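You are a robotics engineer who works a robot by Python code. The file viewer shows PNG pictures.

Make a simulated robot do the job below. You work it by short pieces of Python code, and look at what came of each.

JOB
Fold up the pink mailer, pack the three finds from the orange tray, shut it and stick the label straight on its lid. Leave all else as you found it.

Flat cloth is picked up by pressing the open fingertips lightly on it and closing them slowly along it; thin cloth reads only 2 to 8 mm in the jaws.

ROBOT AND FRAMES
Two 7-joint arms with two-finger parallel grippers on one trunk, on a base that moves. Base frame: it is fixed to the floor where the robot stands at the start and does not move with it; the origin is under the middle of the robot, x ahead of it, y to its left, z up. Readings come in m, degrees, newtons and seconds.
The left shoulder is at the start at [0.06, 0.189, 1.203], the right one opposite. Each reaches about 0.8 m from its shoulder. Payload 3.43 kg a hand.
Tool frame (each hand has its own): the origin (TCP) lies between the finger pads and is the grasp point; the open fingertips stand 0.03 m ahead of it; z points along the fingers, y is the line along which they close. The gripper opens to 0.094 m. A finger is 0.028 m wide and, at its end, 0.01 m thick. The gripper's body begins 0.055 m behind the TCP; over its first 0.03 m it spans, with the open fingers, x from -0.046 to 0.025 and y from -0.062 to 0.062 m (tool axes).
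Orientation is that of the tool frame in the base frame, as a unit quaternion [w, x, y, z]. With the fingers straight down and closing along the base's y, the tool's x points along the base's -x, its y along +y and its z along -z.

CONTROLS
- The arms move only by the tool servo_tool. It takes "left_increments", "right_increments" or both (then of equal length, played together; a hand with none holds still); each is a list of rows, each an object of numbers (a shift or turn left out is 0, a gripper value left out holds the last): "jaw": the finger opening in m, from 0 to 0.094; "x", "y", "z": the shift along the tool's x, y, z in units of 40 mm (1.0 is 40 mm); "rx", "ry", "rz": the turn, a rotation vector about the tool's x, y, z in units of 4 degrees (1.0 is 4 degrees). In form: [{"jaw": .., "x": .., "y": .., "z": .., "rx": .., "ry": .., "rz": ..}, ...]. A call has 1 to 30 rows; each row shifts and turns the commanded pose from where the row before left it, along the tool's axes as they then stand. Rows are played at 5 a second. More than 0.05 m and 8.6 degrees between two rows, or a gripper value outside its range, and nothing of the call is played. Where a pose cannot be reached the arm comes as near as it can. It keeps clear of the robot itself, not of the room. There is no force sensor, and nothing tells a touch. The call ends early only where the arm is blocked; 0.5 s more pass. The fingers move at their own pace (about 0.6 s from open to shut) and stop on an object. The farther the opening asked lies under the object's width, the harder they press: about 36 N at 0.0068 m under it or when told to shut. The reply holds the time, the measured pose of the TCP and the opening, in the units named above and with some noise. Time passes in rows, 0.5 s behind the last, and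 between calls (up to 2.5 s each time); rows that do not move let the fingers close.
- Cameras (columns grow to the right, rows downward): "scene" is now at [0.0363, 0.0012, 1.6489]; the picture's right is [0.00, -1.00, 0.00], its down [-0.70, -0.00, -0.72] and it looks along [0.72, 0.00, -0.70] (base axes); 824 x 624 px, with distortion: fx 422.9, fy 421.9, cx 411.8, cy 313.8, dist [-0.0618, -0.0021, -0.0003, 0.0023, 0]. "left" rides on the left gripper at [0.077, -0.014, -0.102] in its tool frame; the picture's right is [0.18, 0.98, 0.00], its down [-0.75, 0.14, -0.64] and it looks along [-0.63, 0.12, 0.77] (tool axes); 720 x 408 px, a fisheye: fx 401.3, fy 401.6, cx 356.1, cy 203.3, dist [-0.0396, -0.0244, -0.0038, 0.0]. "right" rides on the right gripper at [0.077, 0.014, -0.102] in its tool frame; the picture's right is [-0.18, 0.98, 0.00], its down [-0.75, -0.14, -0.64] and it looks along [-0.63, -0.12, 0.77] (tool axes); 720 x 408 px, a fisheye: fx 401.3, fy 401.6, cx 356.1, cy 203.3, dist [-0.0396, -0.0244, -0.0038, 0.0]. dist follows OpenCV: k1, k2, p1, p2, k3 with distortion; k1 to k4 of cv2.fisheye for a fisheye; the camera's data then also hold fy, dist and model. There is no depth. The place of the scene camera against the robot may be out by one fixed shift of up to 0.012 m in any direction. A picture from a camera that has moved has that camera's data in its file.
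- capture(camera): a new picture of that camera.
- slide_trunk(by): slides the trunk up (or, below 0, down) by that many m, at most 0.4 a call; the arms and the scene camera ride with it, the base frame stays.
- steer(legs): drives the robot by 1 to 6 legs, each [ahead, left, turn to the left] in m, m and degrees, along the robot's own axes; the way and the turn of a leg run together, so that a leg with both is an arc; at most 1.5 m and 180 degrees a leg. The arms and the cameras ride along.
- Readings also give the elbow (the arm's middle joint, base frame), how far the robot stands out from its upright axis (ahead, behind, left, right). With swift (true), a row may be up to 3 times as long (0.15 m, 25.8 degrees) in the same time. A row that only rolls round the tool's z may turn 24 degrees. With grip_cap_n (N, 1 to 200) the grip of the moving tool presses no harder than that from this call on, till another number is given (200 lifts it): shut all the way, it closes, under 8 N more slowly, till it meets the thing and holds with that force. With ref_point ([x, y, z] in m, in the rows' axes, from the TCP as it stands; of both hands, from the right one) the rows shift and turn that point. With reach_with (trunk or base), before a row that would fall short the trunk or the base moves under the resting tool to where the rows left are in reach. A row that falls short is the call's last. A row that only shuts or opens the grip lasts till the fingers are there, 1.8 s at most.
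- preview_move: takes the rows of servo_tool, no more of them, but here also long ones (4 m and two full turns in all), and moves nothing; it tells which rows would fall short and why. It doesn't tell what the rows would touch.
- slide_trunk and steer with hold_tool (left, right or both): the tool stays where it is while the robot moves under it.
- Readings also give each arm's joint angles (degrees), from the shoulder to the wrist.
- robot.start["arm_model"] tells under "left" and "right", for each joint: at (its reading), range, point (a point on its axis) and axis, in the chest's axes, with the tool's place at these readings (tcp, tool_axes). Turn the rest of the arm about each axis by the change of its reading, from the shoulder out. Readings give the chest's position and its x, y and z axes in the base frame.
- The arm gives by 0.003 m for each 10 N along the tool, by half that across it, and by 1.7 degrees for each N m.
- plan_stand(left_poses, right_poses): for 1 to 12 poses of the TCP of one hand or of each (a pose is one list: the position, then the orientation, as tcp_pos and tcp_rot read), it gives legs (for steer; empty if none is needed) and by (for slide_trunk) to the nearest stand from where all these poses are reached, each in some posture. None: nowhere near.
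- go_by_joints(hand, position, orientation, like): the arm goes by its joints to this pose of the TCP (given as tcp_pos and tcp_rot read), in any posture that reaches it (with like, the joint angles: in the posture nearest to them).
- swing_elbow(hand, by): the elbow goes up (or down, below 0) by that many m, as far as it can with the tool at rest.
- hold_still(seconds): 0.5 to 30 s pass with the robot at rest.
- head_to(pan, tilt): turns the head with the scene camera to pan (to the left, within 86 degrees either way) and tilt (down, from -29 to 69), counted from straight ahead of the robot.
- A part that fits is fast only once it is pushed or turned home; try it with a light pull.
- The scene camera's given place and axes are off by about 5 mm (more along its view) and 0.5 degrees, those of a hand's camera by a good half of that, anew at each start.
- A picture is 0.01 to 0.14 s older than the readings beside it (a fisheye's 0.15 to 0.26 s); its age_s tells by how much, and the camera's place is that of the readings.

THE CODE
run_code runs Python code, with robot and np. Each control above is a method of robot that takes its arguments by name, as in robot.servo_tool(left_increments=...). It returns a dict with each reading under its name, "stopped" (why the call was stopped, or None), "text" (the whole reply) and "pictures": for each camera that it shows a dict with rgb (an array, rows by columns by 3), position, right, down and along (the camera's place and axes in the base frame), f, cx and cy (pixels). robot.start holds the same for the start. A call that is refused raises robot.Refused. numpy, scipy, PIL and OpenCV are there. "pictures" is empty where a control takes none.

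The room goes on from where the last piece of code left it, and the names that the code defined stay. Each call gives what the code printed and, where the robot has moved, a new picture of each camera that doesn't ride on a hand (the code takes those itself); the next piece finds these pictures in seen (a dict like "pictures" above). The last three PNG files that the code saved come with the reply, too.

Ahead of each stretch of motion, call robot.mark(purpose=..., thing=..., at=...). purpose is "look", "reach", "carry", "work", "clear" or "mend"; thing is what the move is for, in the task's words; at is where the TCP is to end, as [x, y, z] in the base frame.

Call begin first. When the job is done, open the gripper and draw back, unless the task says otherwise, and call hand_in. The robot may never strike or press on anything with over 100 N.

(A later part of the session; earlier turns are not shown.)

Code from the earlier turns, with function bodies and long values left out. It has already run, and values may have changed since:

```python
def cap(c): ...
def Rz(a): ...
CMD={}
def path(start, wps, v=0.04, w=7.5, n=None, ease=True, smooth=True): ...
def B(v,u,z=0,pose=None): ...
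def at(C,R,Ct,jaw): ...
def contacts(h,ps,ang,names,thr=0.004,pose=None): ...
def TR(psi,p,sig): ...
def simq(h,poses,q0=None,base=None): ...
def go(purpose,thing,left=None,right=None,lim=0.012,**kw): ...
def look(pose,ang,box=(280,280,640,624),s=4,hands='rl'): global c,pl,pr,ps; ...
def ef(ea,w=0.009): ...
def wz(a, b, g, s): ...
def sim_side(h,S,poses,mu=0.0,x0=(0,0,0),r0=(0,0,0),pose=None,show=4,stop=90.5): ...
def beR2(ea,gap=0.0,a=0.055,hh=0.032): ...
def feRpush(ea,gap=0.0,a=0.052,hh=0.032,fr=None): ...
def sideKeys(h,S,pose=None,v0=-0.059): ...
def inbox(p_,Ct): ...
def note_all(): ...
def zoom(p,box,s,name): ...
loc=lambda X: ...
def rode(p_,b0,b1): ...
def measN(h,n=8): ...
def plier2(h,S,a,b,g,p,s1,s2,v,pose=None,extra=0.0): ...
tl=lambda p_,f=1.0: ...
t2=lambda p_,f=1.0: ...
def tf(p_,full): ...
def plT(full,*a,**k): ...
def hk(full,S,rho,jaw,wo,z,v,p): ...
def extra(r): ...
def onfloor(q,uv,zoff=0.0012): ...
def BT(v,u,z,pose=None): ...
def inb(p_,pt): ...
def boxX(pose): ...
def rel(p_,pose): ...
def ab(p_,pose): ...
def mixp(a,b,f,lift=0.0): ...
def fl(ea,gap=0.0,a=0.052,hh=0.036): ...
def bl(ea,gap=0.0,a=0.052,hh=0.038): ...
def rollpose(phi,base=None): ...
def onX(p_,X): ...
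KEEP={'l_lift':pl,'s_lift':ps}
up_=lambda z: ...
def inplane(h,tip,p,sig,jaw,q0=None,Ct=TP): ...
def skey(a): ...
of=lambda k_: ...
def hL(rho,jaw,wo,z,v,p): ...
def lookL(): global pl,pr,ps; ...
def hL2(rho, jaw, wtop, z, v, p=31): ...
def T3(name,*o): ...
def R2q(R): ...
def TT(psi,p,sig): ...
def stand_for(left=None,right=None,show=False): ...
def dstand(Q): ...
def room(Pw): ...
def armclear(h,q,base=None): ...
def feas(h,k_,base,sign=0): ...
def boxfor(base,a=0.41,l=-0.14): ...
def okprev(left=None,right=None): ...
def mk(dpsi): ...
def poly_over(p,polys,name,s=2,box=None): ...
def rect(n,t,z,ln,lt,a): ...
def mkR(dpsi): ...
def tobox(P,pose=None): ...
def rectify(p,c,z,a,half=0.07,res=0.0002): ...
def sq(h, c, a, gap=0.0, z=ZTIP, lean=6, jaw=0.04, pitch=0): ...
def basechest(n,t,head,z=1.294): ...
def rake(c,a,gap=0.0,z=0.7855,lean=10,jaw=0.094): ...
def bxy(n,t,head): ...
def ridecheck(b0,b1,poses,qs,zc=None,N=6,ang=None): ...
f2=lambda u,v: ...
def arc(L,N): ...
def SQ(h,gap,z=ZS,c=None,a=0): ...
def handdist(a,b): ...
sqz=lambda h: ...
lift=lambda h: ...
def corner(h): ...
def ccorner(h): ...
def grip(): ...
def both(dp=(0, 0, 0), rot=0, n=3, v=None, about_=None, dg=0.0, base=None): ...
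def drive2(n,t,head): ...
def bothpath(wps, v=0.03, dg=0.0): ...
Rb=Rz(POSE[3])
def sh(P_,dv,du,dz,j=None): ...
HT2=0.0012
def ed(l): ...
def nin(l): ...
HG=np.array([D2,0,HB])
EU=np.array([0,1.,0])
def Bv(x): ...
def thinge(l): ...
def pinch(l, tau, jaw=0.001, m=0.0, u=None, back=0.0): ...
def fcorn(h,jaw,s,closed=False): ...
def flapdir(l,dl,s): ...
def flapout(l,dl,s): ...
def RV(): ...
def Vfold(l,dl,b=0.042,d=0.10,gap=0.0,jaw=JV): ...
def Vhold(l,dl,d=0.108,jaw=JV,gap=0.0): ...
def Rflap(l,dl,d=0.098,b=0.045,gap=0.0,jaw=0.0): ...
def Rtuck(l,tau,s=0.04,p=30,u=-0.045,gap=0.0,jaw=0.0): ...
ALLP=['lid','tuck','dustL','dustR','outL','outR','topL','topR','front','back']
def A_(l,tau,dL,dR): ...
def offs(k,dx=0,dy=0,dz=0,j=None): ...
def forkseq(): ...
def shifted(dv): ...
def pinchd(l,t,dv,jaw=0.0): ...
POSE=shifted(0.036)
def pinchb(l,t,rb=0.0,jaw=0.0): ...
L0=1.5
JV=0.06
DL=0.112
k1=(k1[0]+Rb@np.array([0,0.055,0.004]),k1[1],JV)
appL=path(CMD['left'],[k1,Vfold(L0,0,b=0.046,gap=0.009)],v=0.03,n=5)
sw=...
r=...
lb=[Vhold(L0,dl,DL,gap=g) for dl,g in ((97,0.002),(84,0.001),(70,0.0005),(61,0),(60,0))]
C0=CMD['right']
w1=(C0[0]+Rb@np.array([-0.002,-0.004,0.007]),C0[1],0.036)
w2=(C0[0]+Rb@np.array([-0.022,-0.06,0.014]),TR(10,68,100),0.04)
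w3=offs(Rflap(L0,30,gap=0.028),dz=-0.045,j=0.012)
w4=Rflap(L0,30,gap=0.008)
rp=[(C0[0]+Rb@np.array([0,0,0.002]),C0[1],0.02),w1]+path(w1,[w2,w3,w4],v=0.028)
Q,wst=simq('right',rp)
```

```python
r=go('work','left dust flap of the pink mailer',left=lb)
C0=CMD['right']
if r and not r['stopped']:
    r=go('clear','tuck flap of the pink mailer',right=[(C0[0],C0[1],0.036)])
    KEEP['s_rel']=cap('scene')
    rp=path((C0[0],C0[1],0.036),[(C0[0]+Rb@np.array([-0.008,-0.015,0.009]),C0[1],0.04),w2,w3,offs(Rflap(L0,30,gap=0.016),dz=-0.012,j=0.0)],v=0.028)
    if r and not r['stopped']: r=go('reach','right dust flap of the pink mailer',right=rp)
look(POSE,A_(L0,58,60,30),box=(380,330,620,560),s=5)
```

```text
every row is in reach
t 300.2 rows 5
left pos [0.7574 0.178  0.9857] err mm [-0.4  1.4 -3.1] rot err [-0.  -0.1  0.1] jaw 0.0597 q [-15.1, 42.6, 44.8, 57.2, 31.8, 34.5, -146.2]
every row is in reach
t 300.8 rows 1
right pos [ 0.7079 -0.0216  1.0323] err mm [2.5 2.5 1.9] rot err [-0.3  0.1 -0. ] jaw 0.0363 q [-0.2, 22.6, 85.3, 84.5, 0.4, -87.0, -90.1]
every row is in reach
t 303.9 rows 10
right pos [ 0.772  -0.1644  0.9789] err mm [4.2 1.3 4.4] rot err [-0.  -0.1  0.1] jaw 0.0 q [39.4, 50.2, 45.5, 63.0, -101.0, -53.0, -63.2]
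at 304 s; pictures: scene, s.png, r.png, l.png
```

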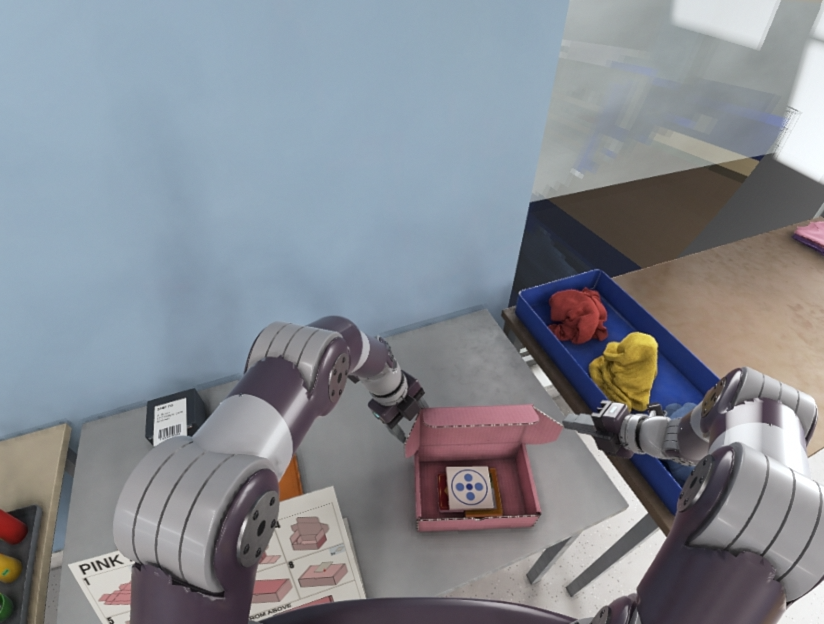

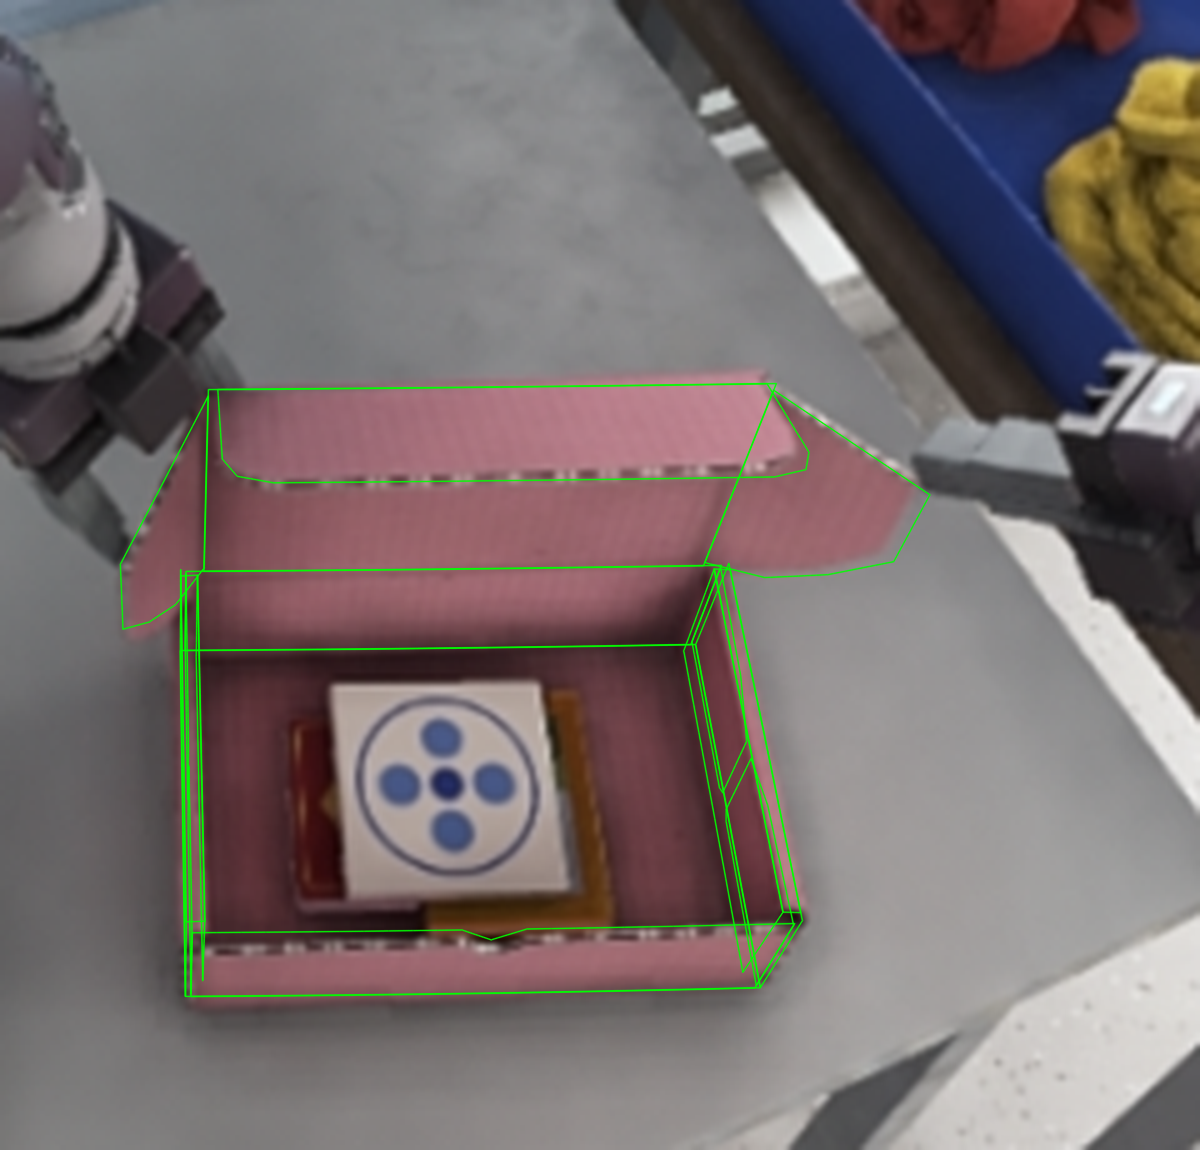

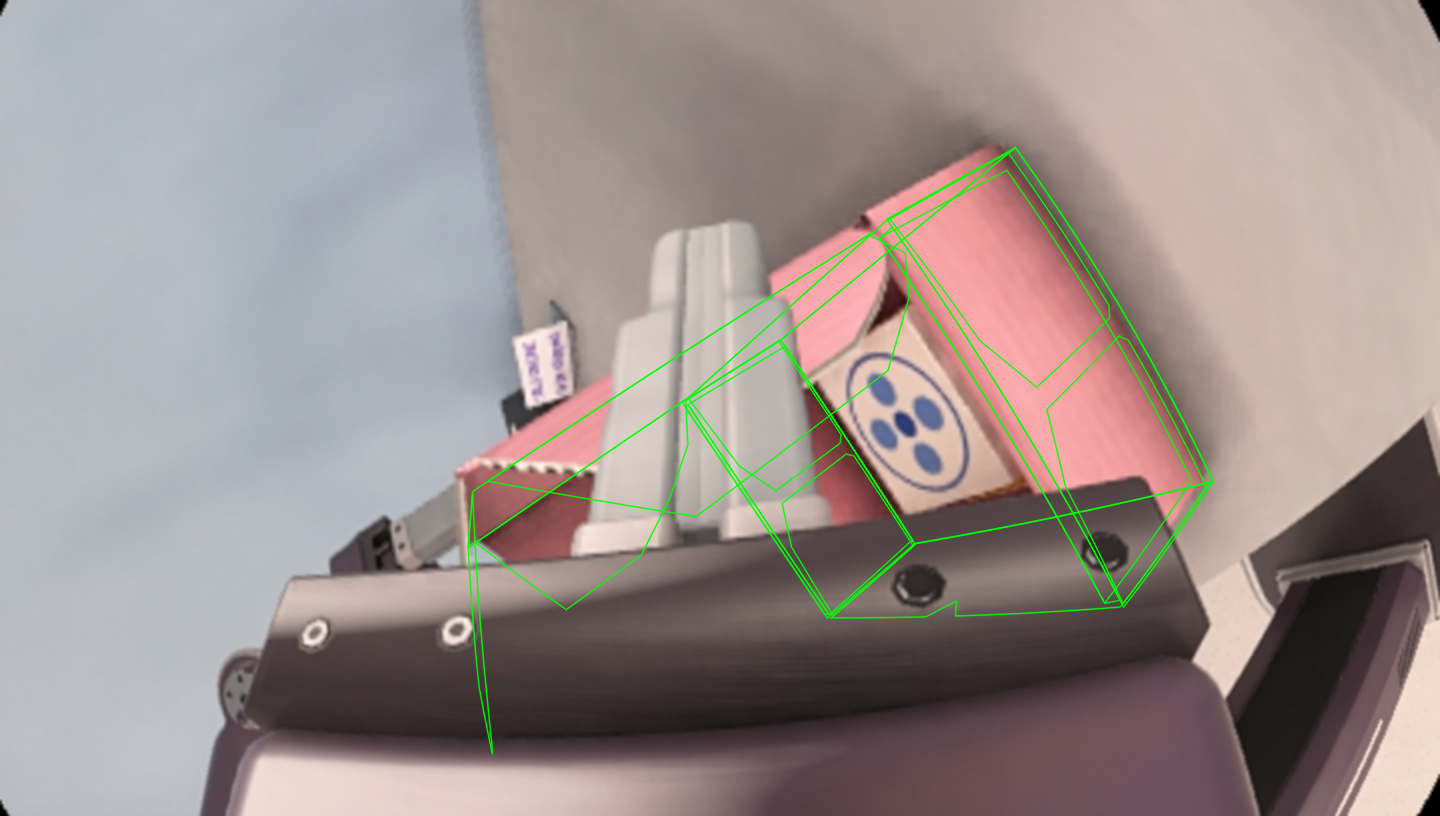

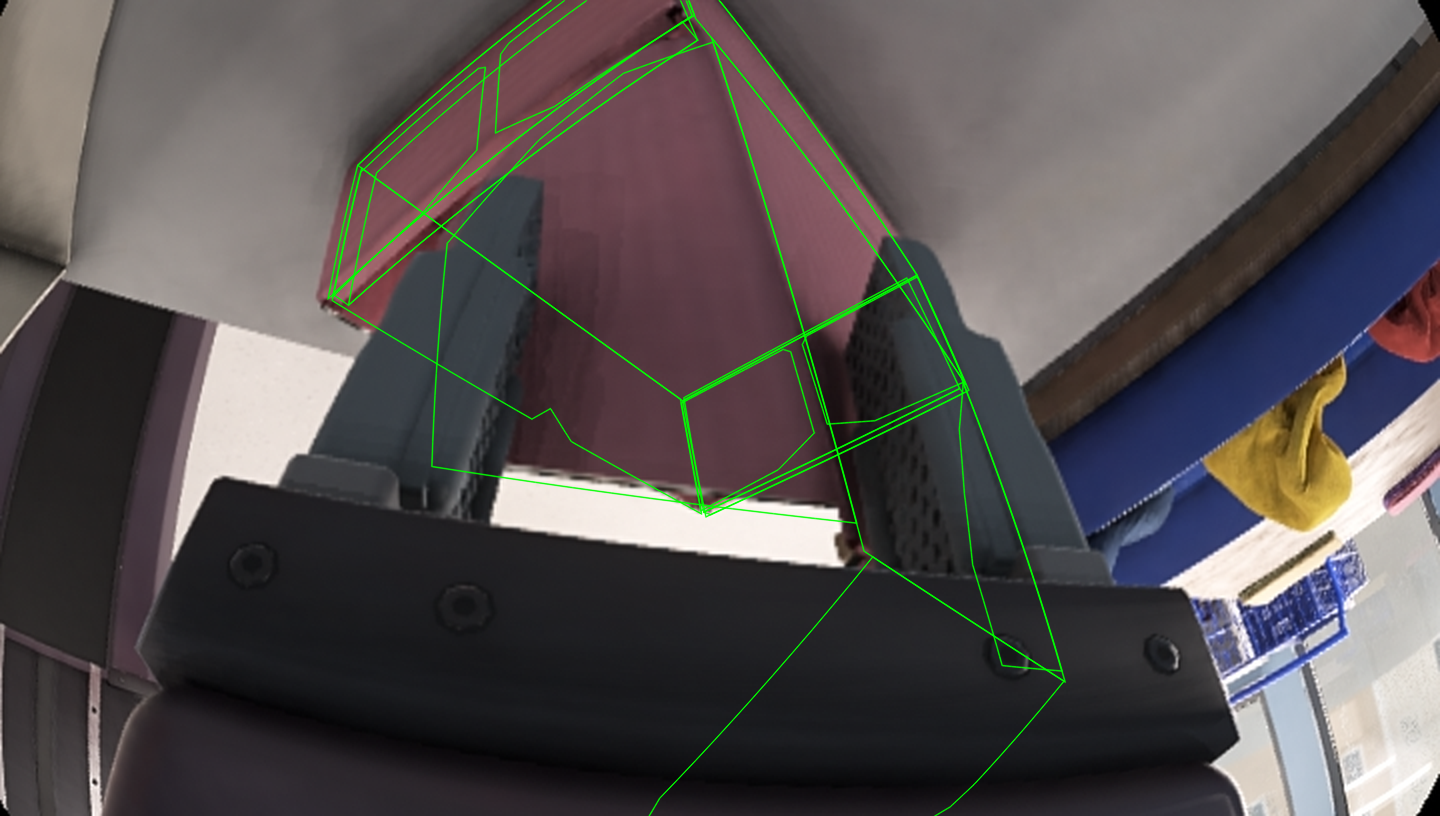

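```python
POSE[:3]+=Rb@np.array([-0.0012,0.0015,0]); POSE[3]+=0.5; Rb=Rz(POSE[3])
ER=Rb@np.array([-0.003,-0.001,-0.003])
def cR(k,e=None): return (k[0]+(ER if e is None else e),k[1],k[2])
L0=0.5
seqR=[(30,0.006),(33,0),(42,0),(53,0),(65,0),(78,0),(90,0),(98,0),(101,0)]
seqL=[60,60,63,70,79,88,96,100,101]
rp=[cR(Rflap(L0,dl,d=0.10,gap=g)) for dl,g in seqR]; lp=[Vhold(L0,dl,DL) for dl in seqL]
print([round(np.linalg.norm(a[0]-b_[0]),4) for a,b_ in zip([CMD['right']]+rp,rp)],[round(np.linalg.norm(a[0]-b_[0]),4) for a,b_ in zip([CMD['left']]+lp,lp)])
print([contacts('right',x,A_(L0,58,60,dl),['tuck','lid','topR','dustR'],0.006) for x,(dl,g) in zip(rp,seqR)])
r=go('work','dust flaps of the pink mailer',left=lp,right=rp)
look(POSE,A_(L0,58,101,101),box=(380,330,620,560),s=5)
```

```text
[np.float64(0.017), np.float64(0.0096), np.float64(0.011), np.float64(0.0099), np.float64(0.0094), np.float64(0.0102), np.float64(0.0094), np.float64(0.0063), np.float64(0.0024)] [np.float64(0.002), np.float64(0.0), np.float64(0.0028), np.float64(0.0061), np.float64(0.0071), np.float64(0.0066), np.float64(0.0058), np.float64(0.0029), np.float64(0.0007)]
[{'dustR:tip': 5.8, 'dustR:shank': 5.9}, {'dustR:tip': -0.2, 'dustR:shank': -0.1}, {'dustR:tip': -0.2, 'dustR:shank': -0.1}, {'dustR:tip': 0.8, 'dustR:shank': 2.6}, {'dustR:tip': 2.0}, {'dustR:tip': 2.3}, {'dustR:tip': 2.6}, {'dustR:tip': 2.8}, {'dustR:tip': 2.9}]
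every row is in reach
t 306.2 rows 9
left pos [0.7619 0.1487 0.9896] err mm [2.3 2.1 0.8] rot err [ 0.2  0.2 -0. ] jaw 0.0598 q [-18.7, 44.9, 42.4, 55.7, 30.3, 34.9, -140.6]
right pos [ 0.733  -0.0959  0.9688] err mm [3.5 2.2 2.9] rot err [-0.1  0.2  0.1] jaw 0.0 q [34.2, 41.5, 57.1, 71.1, -87.9, -50.8, -76.9]
at 306 s; pictures: scene, s.png, r.png, l.png
```

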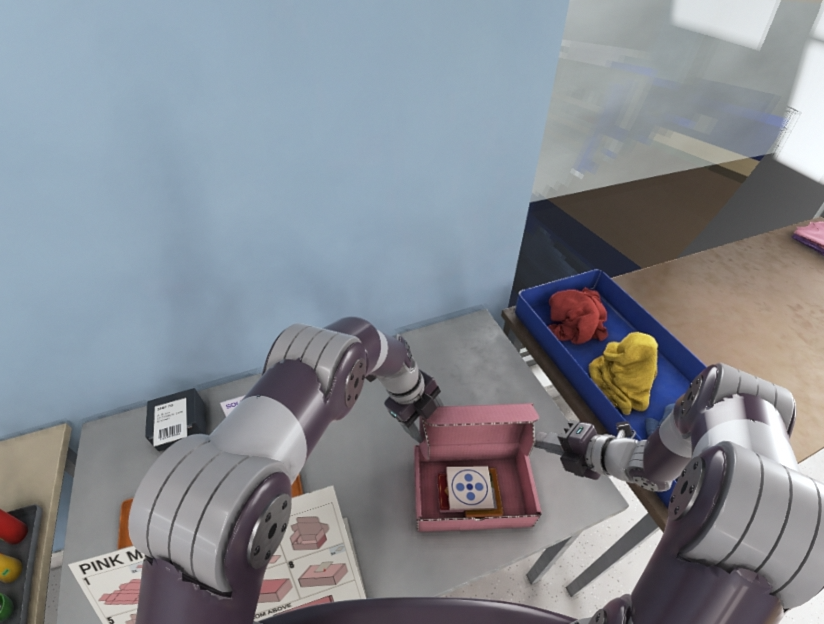

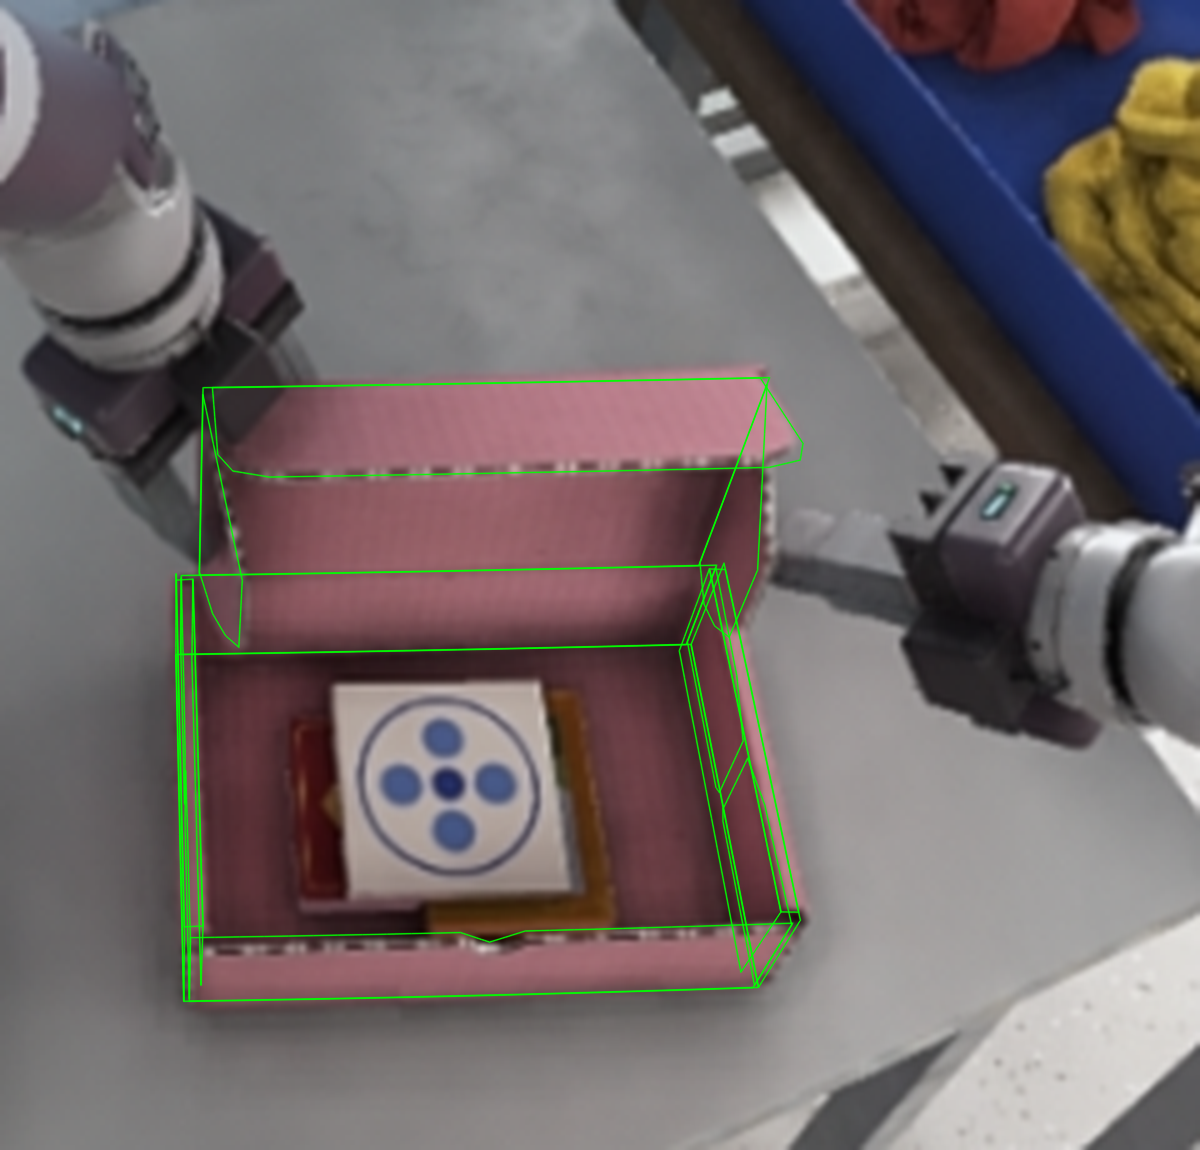

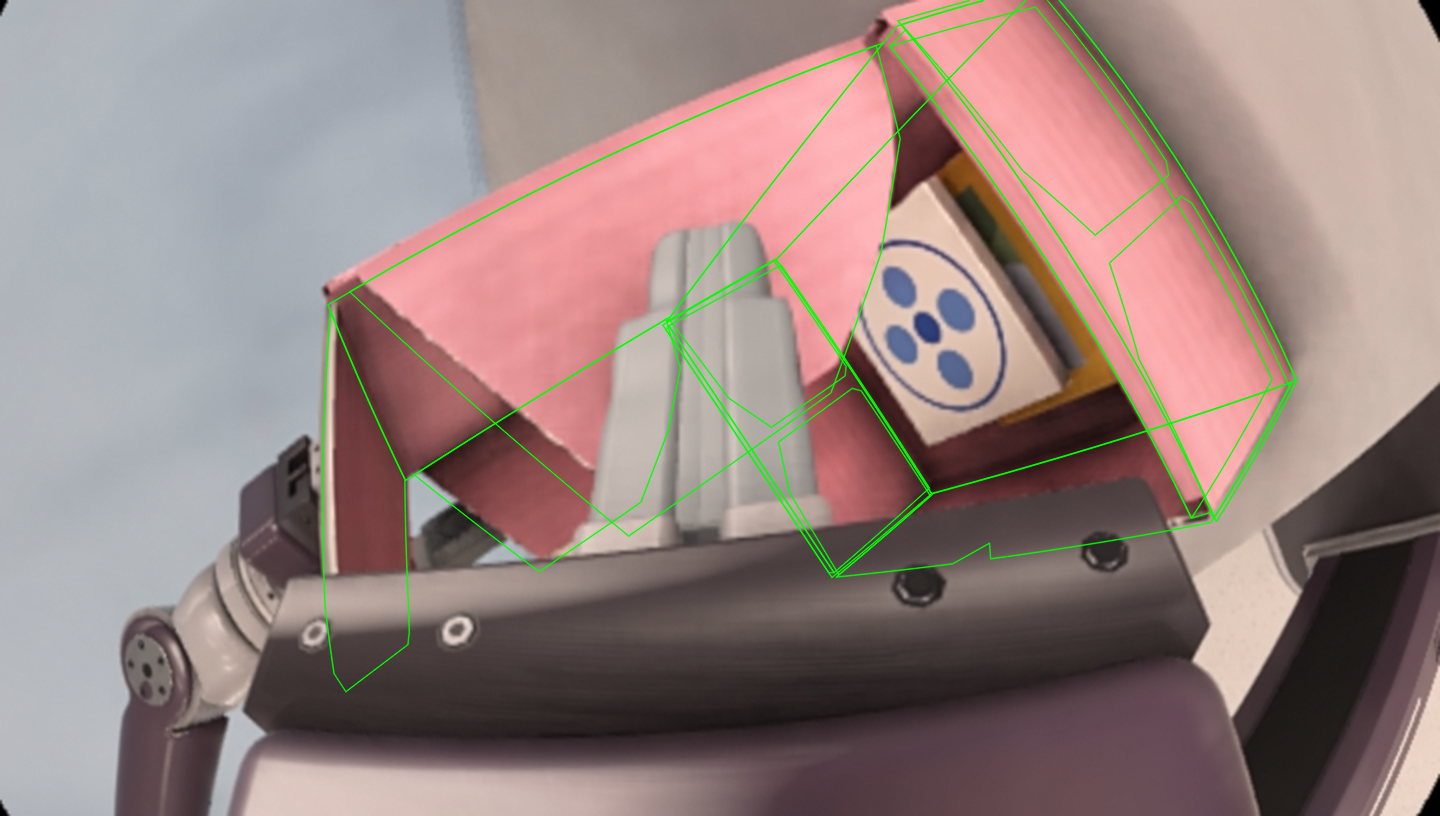

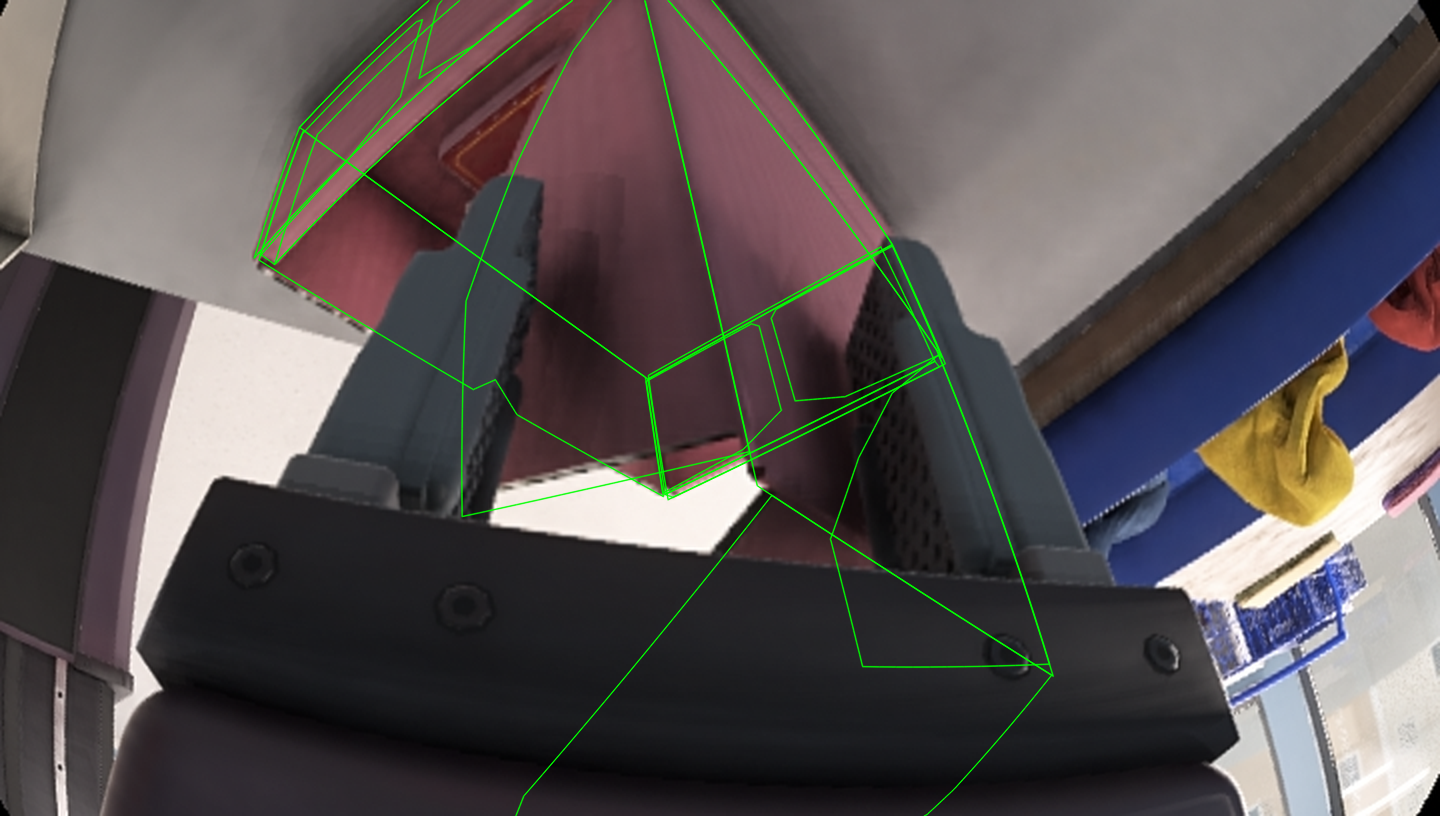

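```python
from scipy.optimize import brentq
def Vh2(l,dl,df):
    def f(d): 
        k=Vhold(l,dl,d); R=Rz(POSE[3]).T@k[1]; Cf=fcorn('left',JV,-1)@R.T; cf=Cf[np.argmin(Cf@flapout(l,dl,1))]
        return (tobox(k[0])+cf-HG)@ed(l)-df
    d=brentq(f,0.03,0.15); Vh2.d=d; return Vhold(l,dl,d)
ls=[3,8,15,22,29,36,42,47,50]; dls=[101,101,101,101,101,101,100,98,97]
lp=[];rp=[]
for l,dl in zip(ls,dls):
    k=Vh2(l,dl,0.0985+0.004*l/50); lp.append((k[0]+Rb@np.array([0,-0.001,0]),k[1],k[2])); kr=cR(Rflap(l,dl+1.5,d=0.10)); rp.append(kr)
    print(l,round(Vh2.d,3),Vhold.info,contacts('left',k,A_(l,58,dl,dl),['tuck','lid','topL','outL'],0.008),contacts('right',Rflap(l,dl+1.5,d=0.10),A_(l,58,dl,dl),['tuck','lid','topR','outR'],0.015))
print(np.round(lp[0][0]-CMD['left'][0],4),np.round(rp[0][0]-CMD['right'][0],4))
r=go('work','lid of the pink mailer',left=lp,right=rp,main='left')
look(POSE,A_(50,58,97,97),box=(380,350,620,580),s=5)
```

```text
3 0.11 (0.099, 0.042, 0.066) {'tuck:body': 0.3, 'tuck:shank': 3.7, 'lid:tip': 1.5, 'lid:shank': 2.4} {}
8 0.106 (0.099, 0.043, 0.066) {'tuck:body': 2.2, 'lid:tip': 1.7, 'lid:shank': 4.7} {}
15 0.101 (0.1, 0.044, 0.065) {'tuck:body': 6.6, 'lid:tip': 1.9, 'lid:shank': 7.4} {}
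22 0.097 (0.1, 0.044, 0.066) {'lid:tip': 2.0} {'tuck:body': 9.7}
29 0.092 (0.101, 0.043, 0.066) {'lid:tip': 2.2} {'tuck:body': 10.3}
36 0.087 (0.101, 0.041, 0.066) {'lid:tip': 2.8} {'tuck:body': 11.5}
42 0.083 (0.102, 0.039, 0.067) {'lid:tip': 1.5} {'tuck:body': 13.8}
47 0.08 (0.102, 0.038, 0.069) {'lid:tip': 2.7} {}
50 0.078 (0.103, 0.036, 0.069) {'lid:tip': 2.5} {'topR:tip': 12.3, 'outR:tip': 13.3}
[-0.0047 -0.0014 -0.0025] [-0.0042  0.0009 -0.0021]
every row is in reach
t 308.4 rows 9
left pos [0.7022 0.1451 0.9273] err mm [ 2.2  0.3 -0.8] rot err [-0.2 -0.2  0.3] jaw 0.0599 q [-21.0, 42.2, 56.4, 56.3, 44.4, 24.4, -154.2]
right pos [ 0.6727 -0.1029  0.8979] err mm [3.  1.6 1.6] rot err [-0.   0.   0.2] jaw 0.0 q [41.0, 52.1, 62.3, 64.9, -87.0, -51.9, -89.2]
at 308 s; pictures: scene, s.png, r.png, l.png
```

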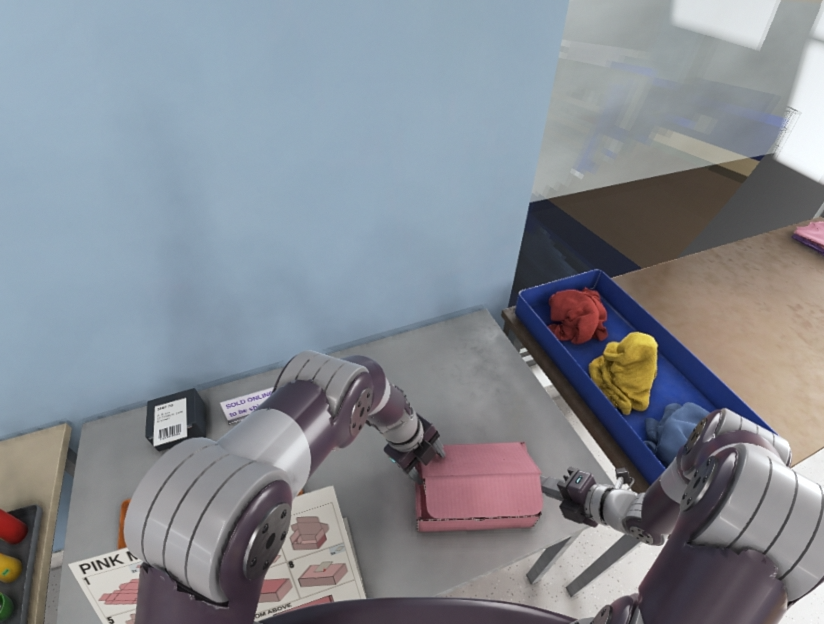

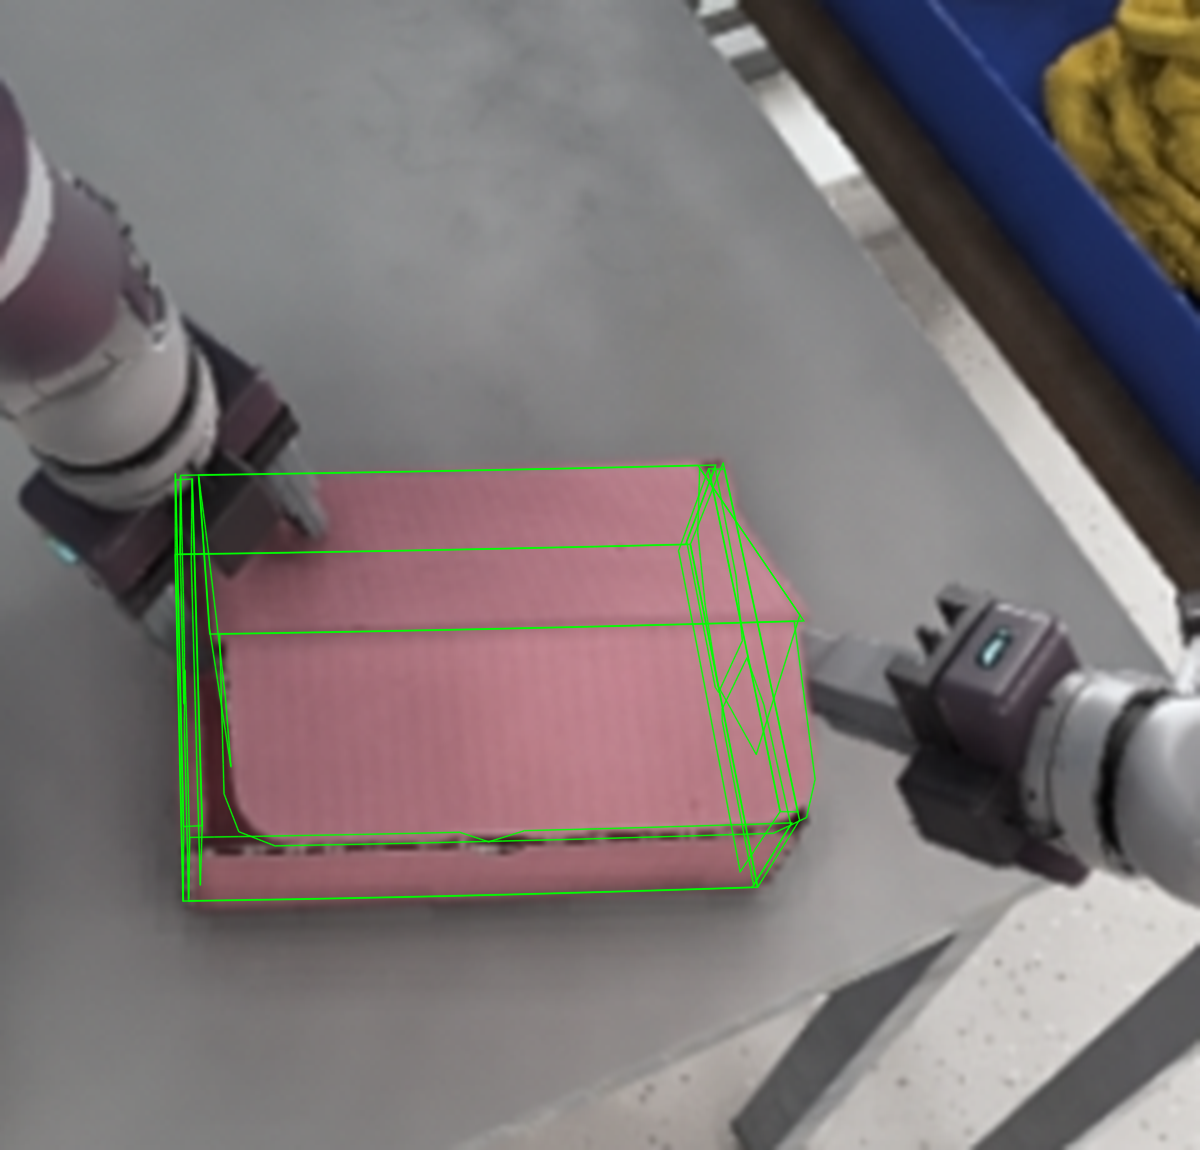

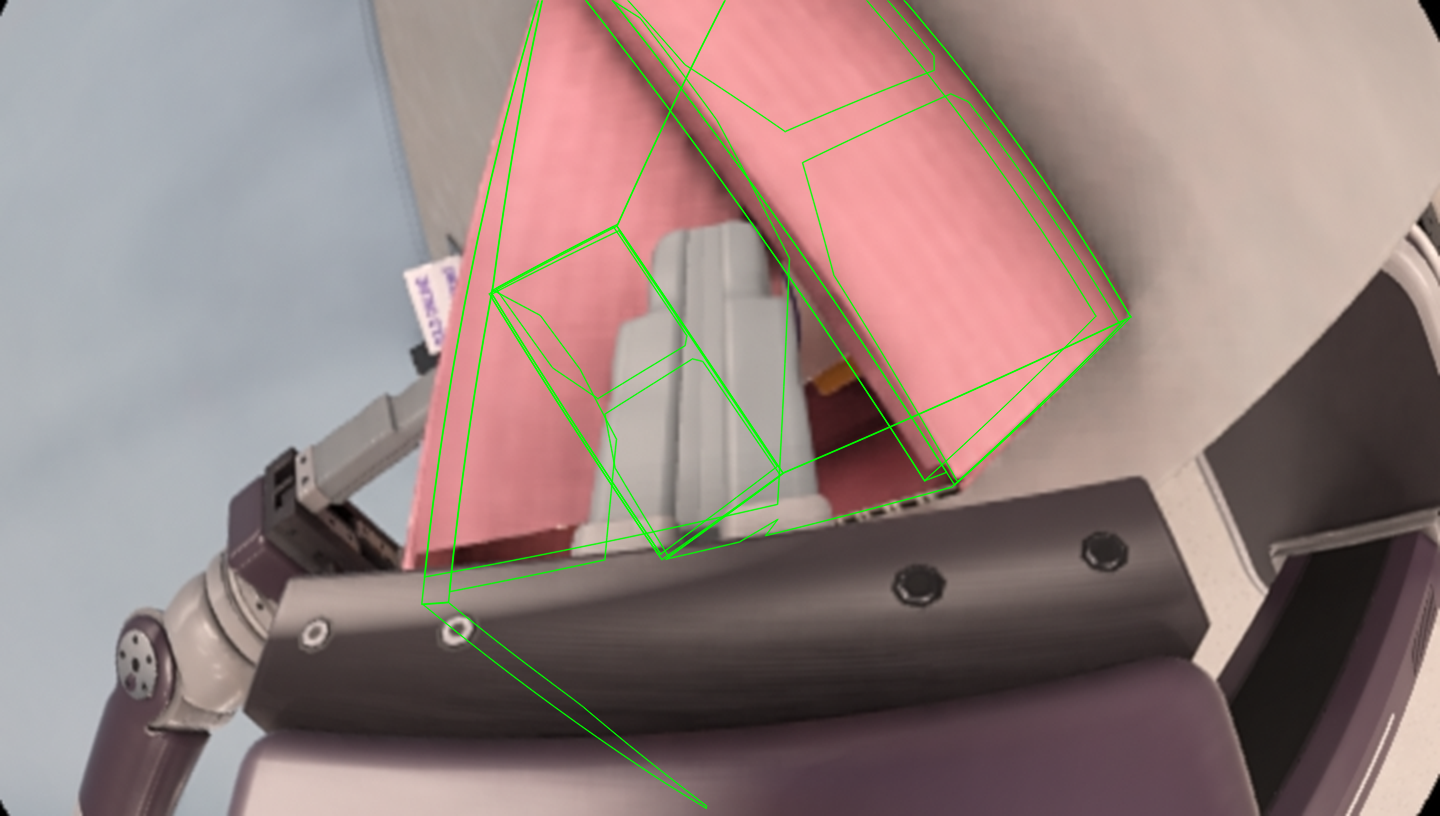

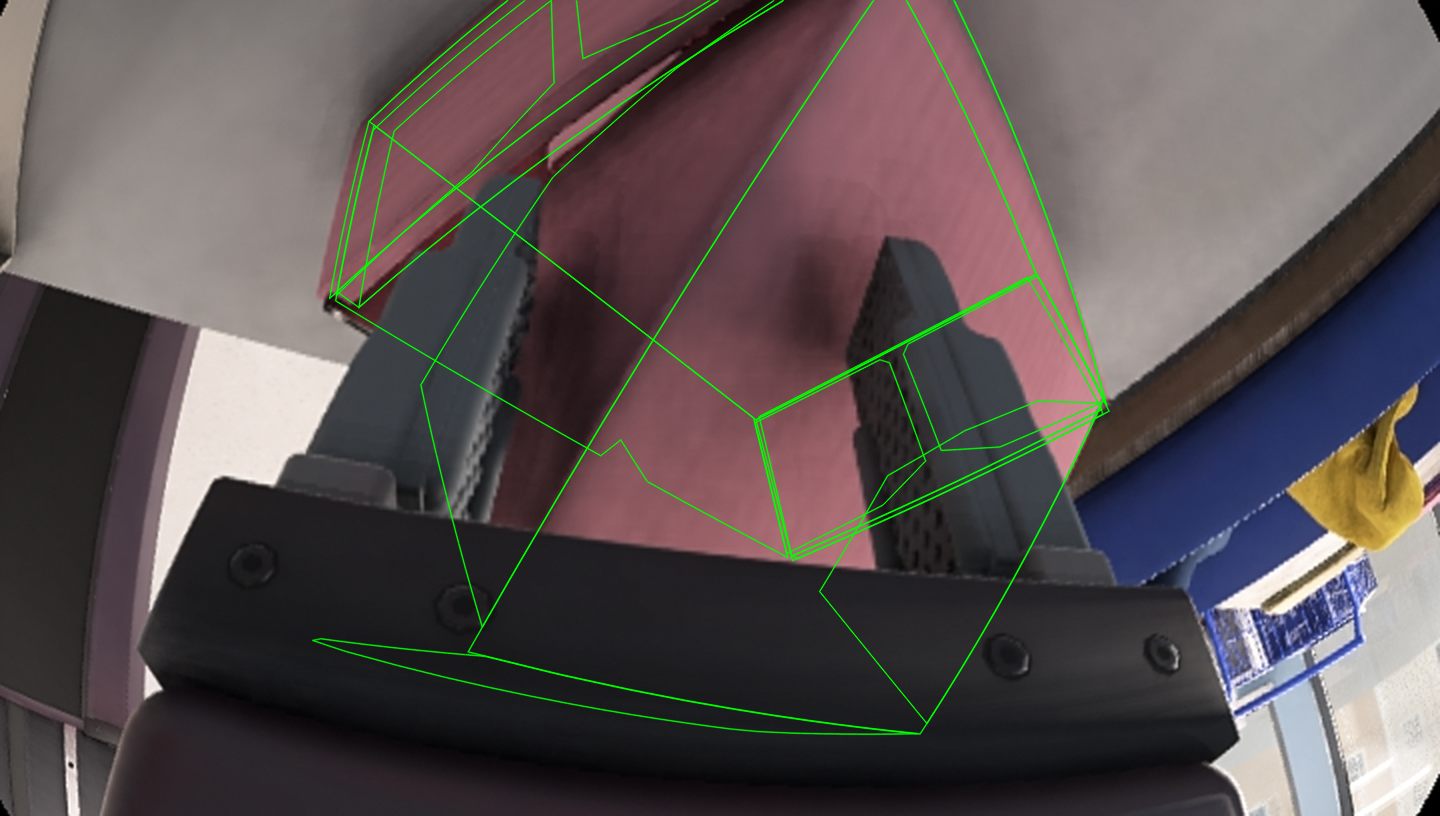

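```python
def Lhold(l,d,u,jaw,lean,gap=0.0):
    R=TR(-90,lean,-135); Rl=Rz(POSE[3]).T@R; C=fcorn('left',jaw,1); cp=np.array([-0.014,jaw/2,0.03])
    nl=-nin(l); w=C@Rl.T@nl
    return at(Bv(HG+d*ed(l)+EU*u+(HT2+gap+cp@Rl.T@nl-w.min())*nl),R,cp,jaw)
k=Lhold(50,0.078,0.068,0.06,18); print(np.round(Rb.T@(k[0]-CMD['left'][0]),4))
le=[Lhold(50,0.078,0.068,j,ln) for j,ln in ((0.064,15),(0.070,11),(0.076,8))]
for l in (50,60,68,72): print(l,contacts('left',Lhold(l,0.078,0.068,0.076,8),A_(l,110,90,90),ALLP,0.02))
PT=24; SR=0.038; UT=-0.04
def Rt(l,tau,gap=0.0,s=None):
    R=TR(0,PT,90); Rl=Rz(POSE[3]).T@R; th=l+tau; n_=-nin(th); ys=np.array([[0,-0.009,0.03],[0,0.009,0.03]]); w=ys@Rl.T@n_
    return at(Bv(thinge(l)+(SR if s is None else s)*ed(th)+EU*UT+(HT2+gap+w[0]-w.min())*n_),R,ys[0],0.0)
C0=CMD['right']
w1=(C0[0]+Rb@np.array([-0.006,-0.014,0.008]),C0[1],0.0)
w2=(B(-0.075,-0.15,0.195),TR(30,42,120),0.0)
w3=(Rt(50,58,0.03)[0]+Rb@np.array([0,-0.03,0]),TR(5,27,95),0.0)
rp=path(C0,[w1,w2,w3,Rt(50,58,0.012)],v=0.028)
for x in rp: print(np.round(tobox(x[0]),3),contacts('right',x,A_(50,58,90,90),ALLP,0.014))
pushT=[Rt(50,t,g) for t,g in ((58,0.002),(66,0),(78,0),(90,0),(101,0),(108,0),(111,0))]
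down=[Rt(l,111) for l in (53,58,63,67,68)]
print([contacts('right',x,A_(l,111,90,90),ALLP,0.012) for x,l in zip(down,(53,58,63,67,68))])
Q,wst=simq('right',rp+pushT+down); print(wst); print(np.round(Q[::3]))
print(okprev(right=rp+pushT+down),okprev(left=le))
```

```text
[ 0.0003 -0.0004 -0.0003]
50 {'lid:tip': 1.6, 'lid:shank': 19.0, 'lid:shank2': 15.2, 'dustL:tip2': 8.7, 'dustL:shank2': 11.7}
60 {'lid:tip': 1.6, 'lid:tip2': 14.0, 'lid:shank2': 13.3, 'dustL:tip2': 8.6, 'dustL:shank2': 11.8}
68 {'lid:tip': 1.5, 'lid:tip2': 12.0, 'lid:shank2': 12.0, 'dustL:tip2': 8.7, 'dustL:shank2': 11.6}
72 {'lid:tip': 1.5, 'lid:tip2': 11.6, 'lid:shank2': 11.6, 'dustL:tip2': 8.7, 'dustL:shank2': 11.5, 'outL:tip2': 15.5, 'topL:tip2': 15.5}
[-0.045 -0.153  0.123] {'dustR:tip': 8.9}
[-0.054 -0.152  0.145] {'dustR:tip': 10.0}
[-0.065 -0.151  0.174] {'dustR:tip': 12.9}
[-0.075 -0.15   0.195] {}
[-0.085 -0.141  0.205] {}
[-0.096 -0.122  0.213] {}
[-0.104 -0.097  0.219] {}
[-0.107 -0.073  0.221] {}
[-0.104 -0.051  0.212] {}
[-0.101 -0.04   0.204] {'tuck:tip': 13.4}
[{'tuck:tip': 1.2, 'tuck:shank': 10.8}, {'tuck:tip': 1.1, 'tuck:shank': 9.1}, {'tuck:tip': 1.0, 'tuck:shank': 7.1}, {'lid:shank': 10.7, 'tuck:tip': 0.9, 'tuck:shank': 5.5}, {'lid:shank': 10.1, 'tuck:tip': 0.9, 'tuck:shank': 5.1}]
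0.05363473589861077
[[ 44.  52.  62.  66. -90. -52. -89.]
 [ 42.  21.  72.  89. -70. -43. -93.]
 [ 20.  -2.  81. 104. -30. -34. -93.]
 [ -6.  -1.  82. 100.   6. -25. -90.]
 [ -6.   6.  84.  93.   5. -26. -90.]
 [ -6.  10.  84.  87.   5. -25. -90.]
 [ -6.  14.  86.  84.   5. -28. -89.]
 [ -6.  20.  87.  78.   5. -30. -89.]]
True True
at 308 s; pictures: scene
```

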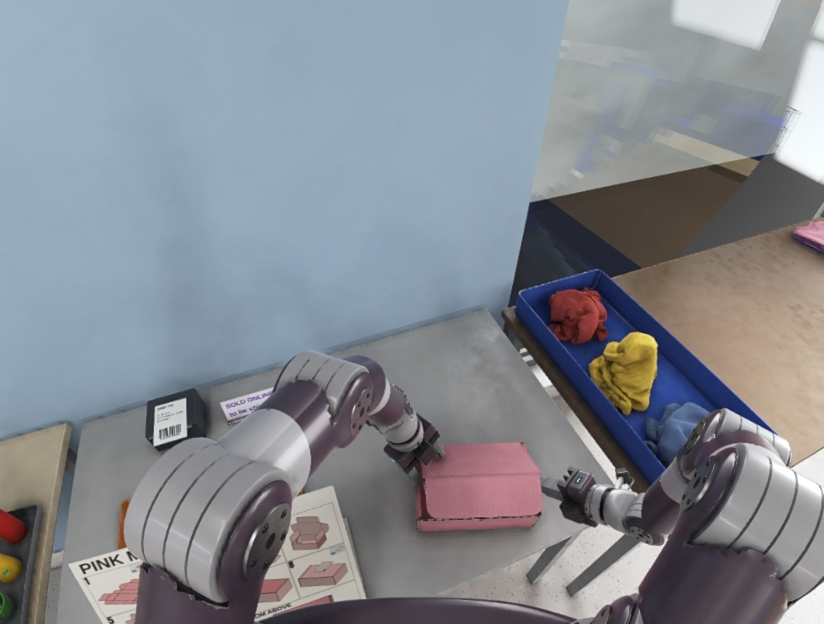

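```python
r=go('reach','tuck flap of the pink mailer',left=le,right=rp)
look(POSE,A_(50,58,90,90),box=(380,350,620,580),s=5)
```

```text
every row is in reach
t 311.3 rows 10
left pos [0.6959 0.1469 0.9341] err mm [1.3 1.2 0.6] rot err [-0.1 -0.   0.2] jaw 0.0762 q [-25.6, 45.6, 44.6, 65.9, 19.8, 21.4, -126.9]
right pos [ 0.6037 -0.0092  0.9855] err mm [2.6 1.  1.1] rot err [-0.   0.1  0.2] jaw 0.0 q [-6.1, -1.0, 81.8, 100.3, 5.6, -25.1, -90.1]
at 311 s; pictures: scene, s.png, r.png, l.png
```

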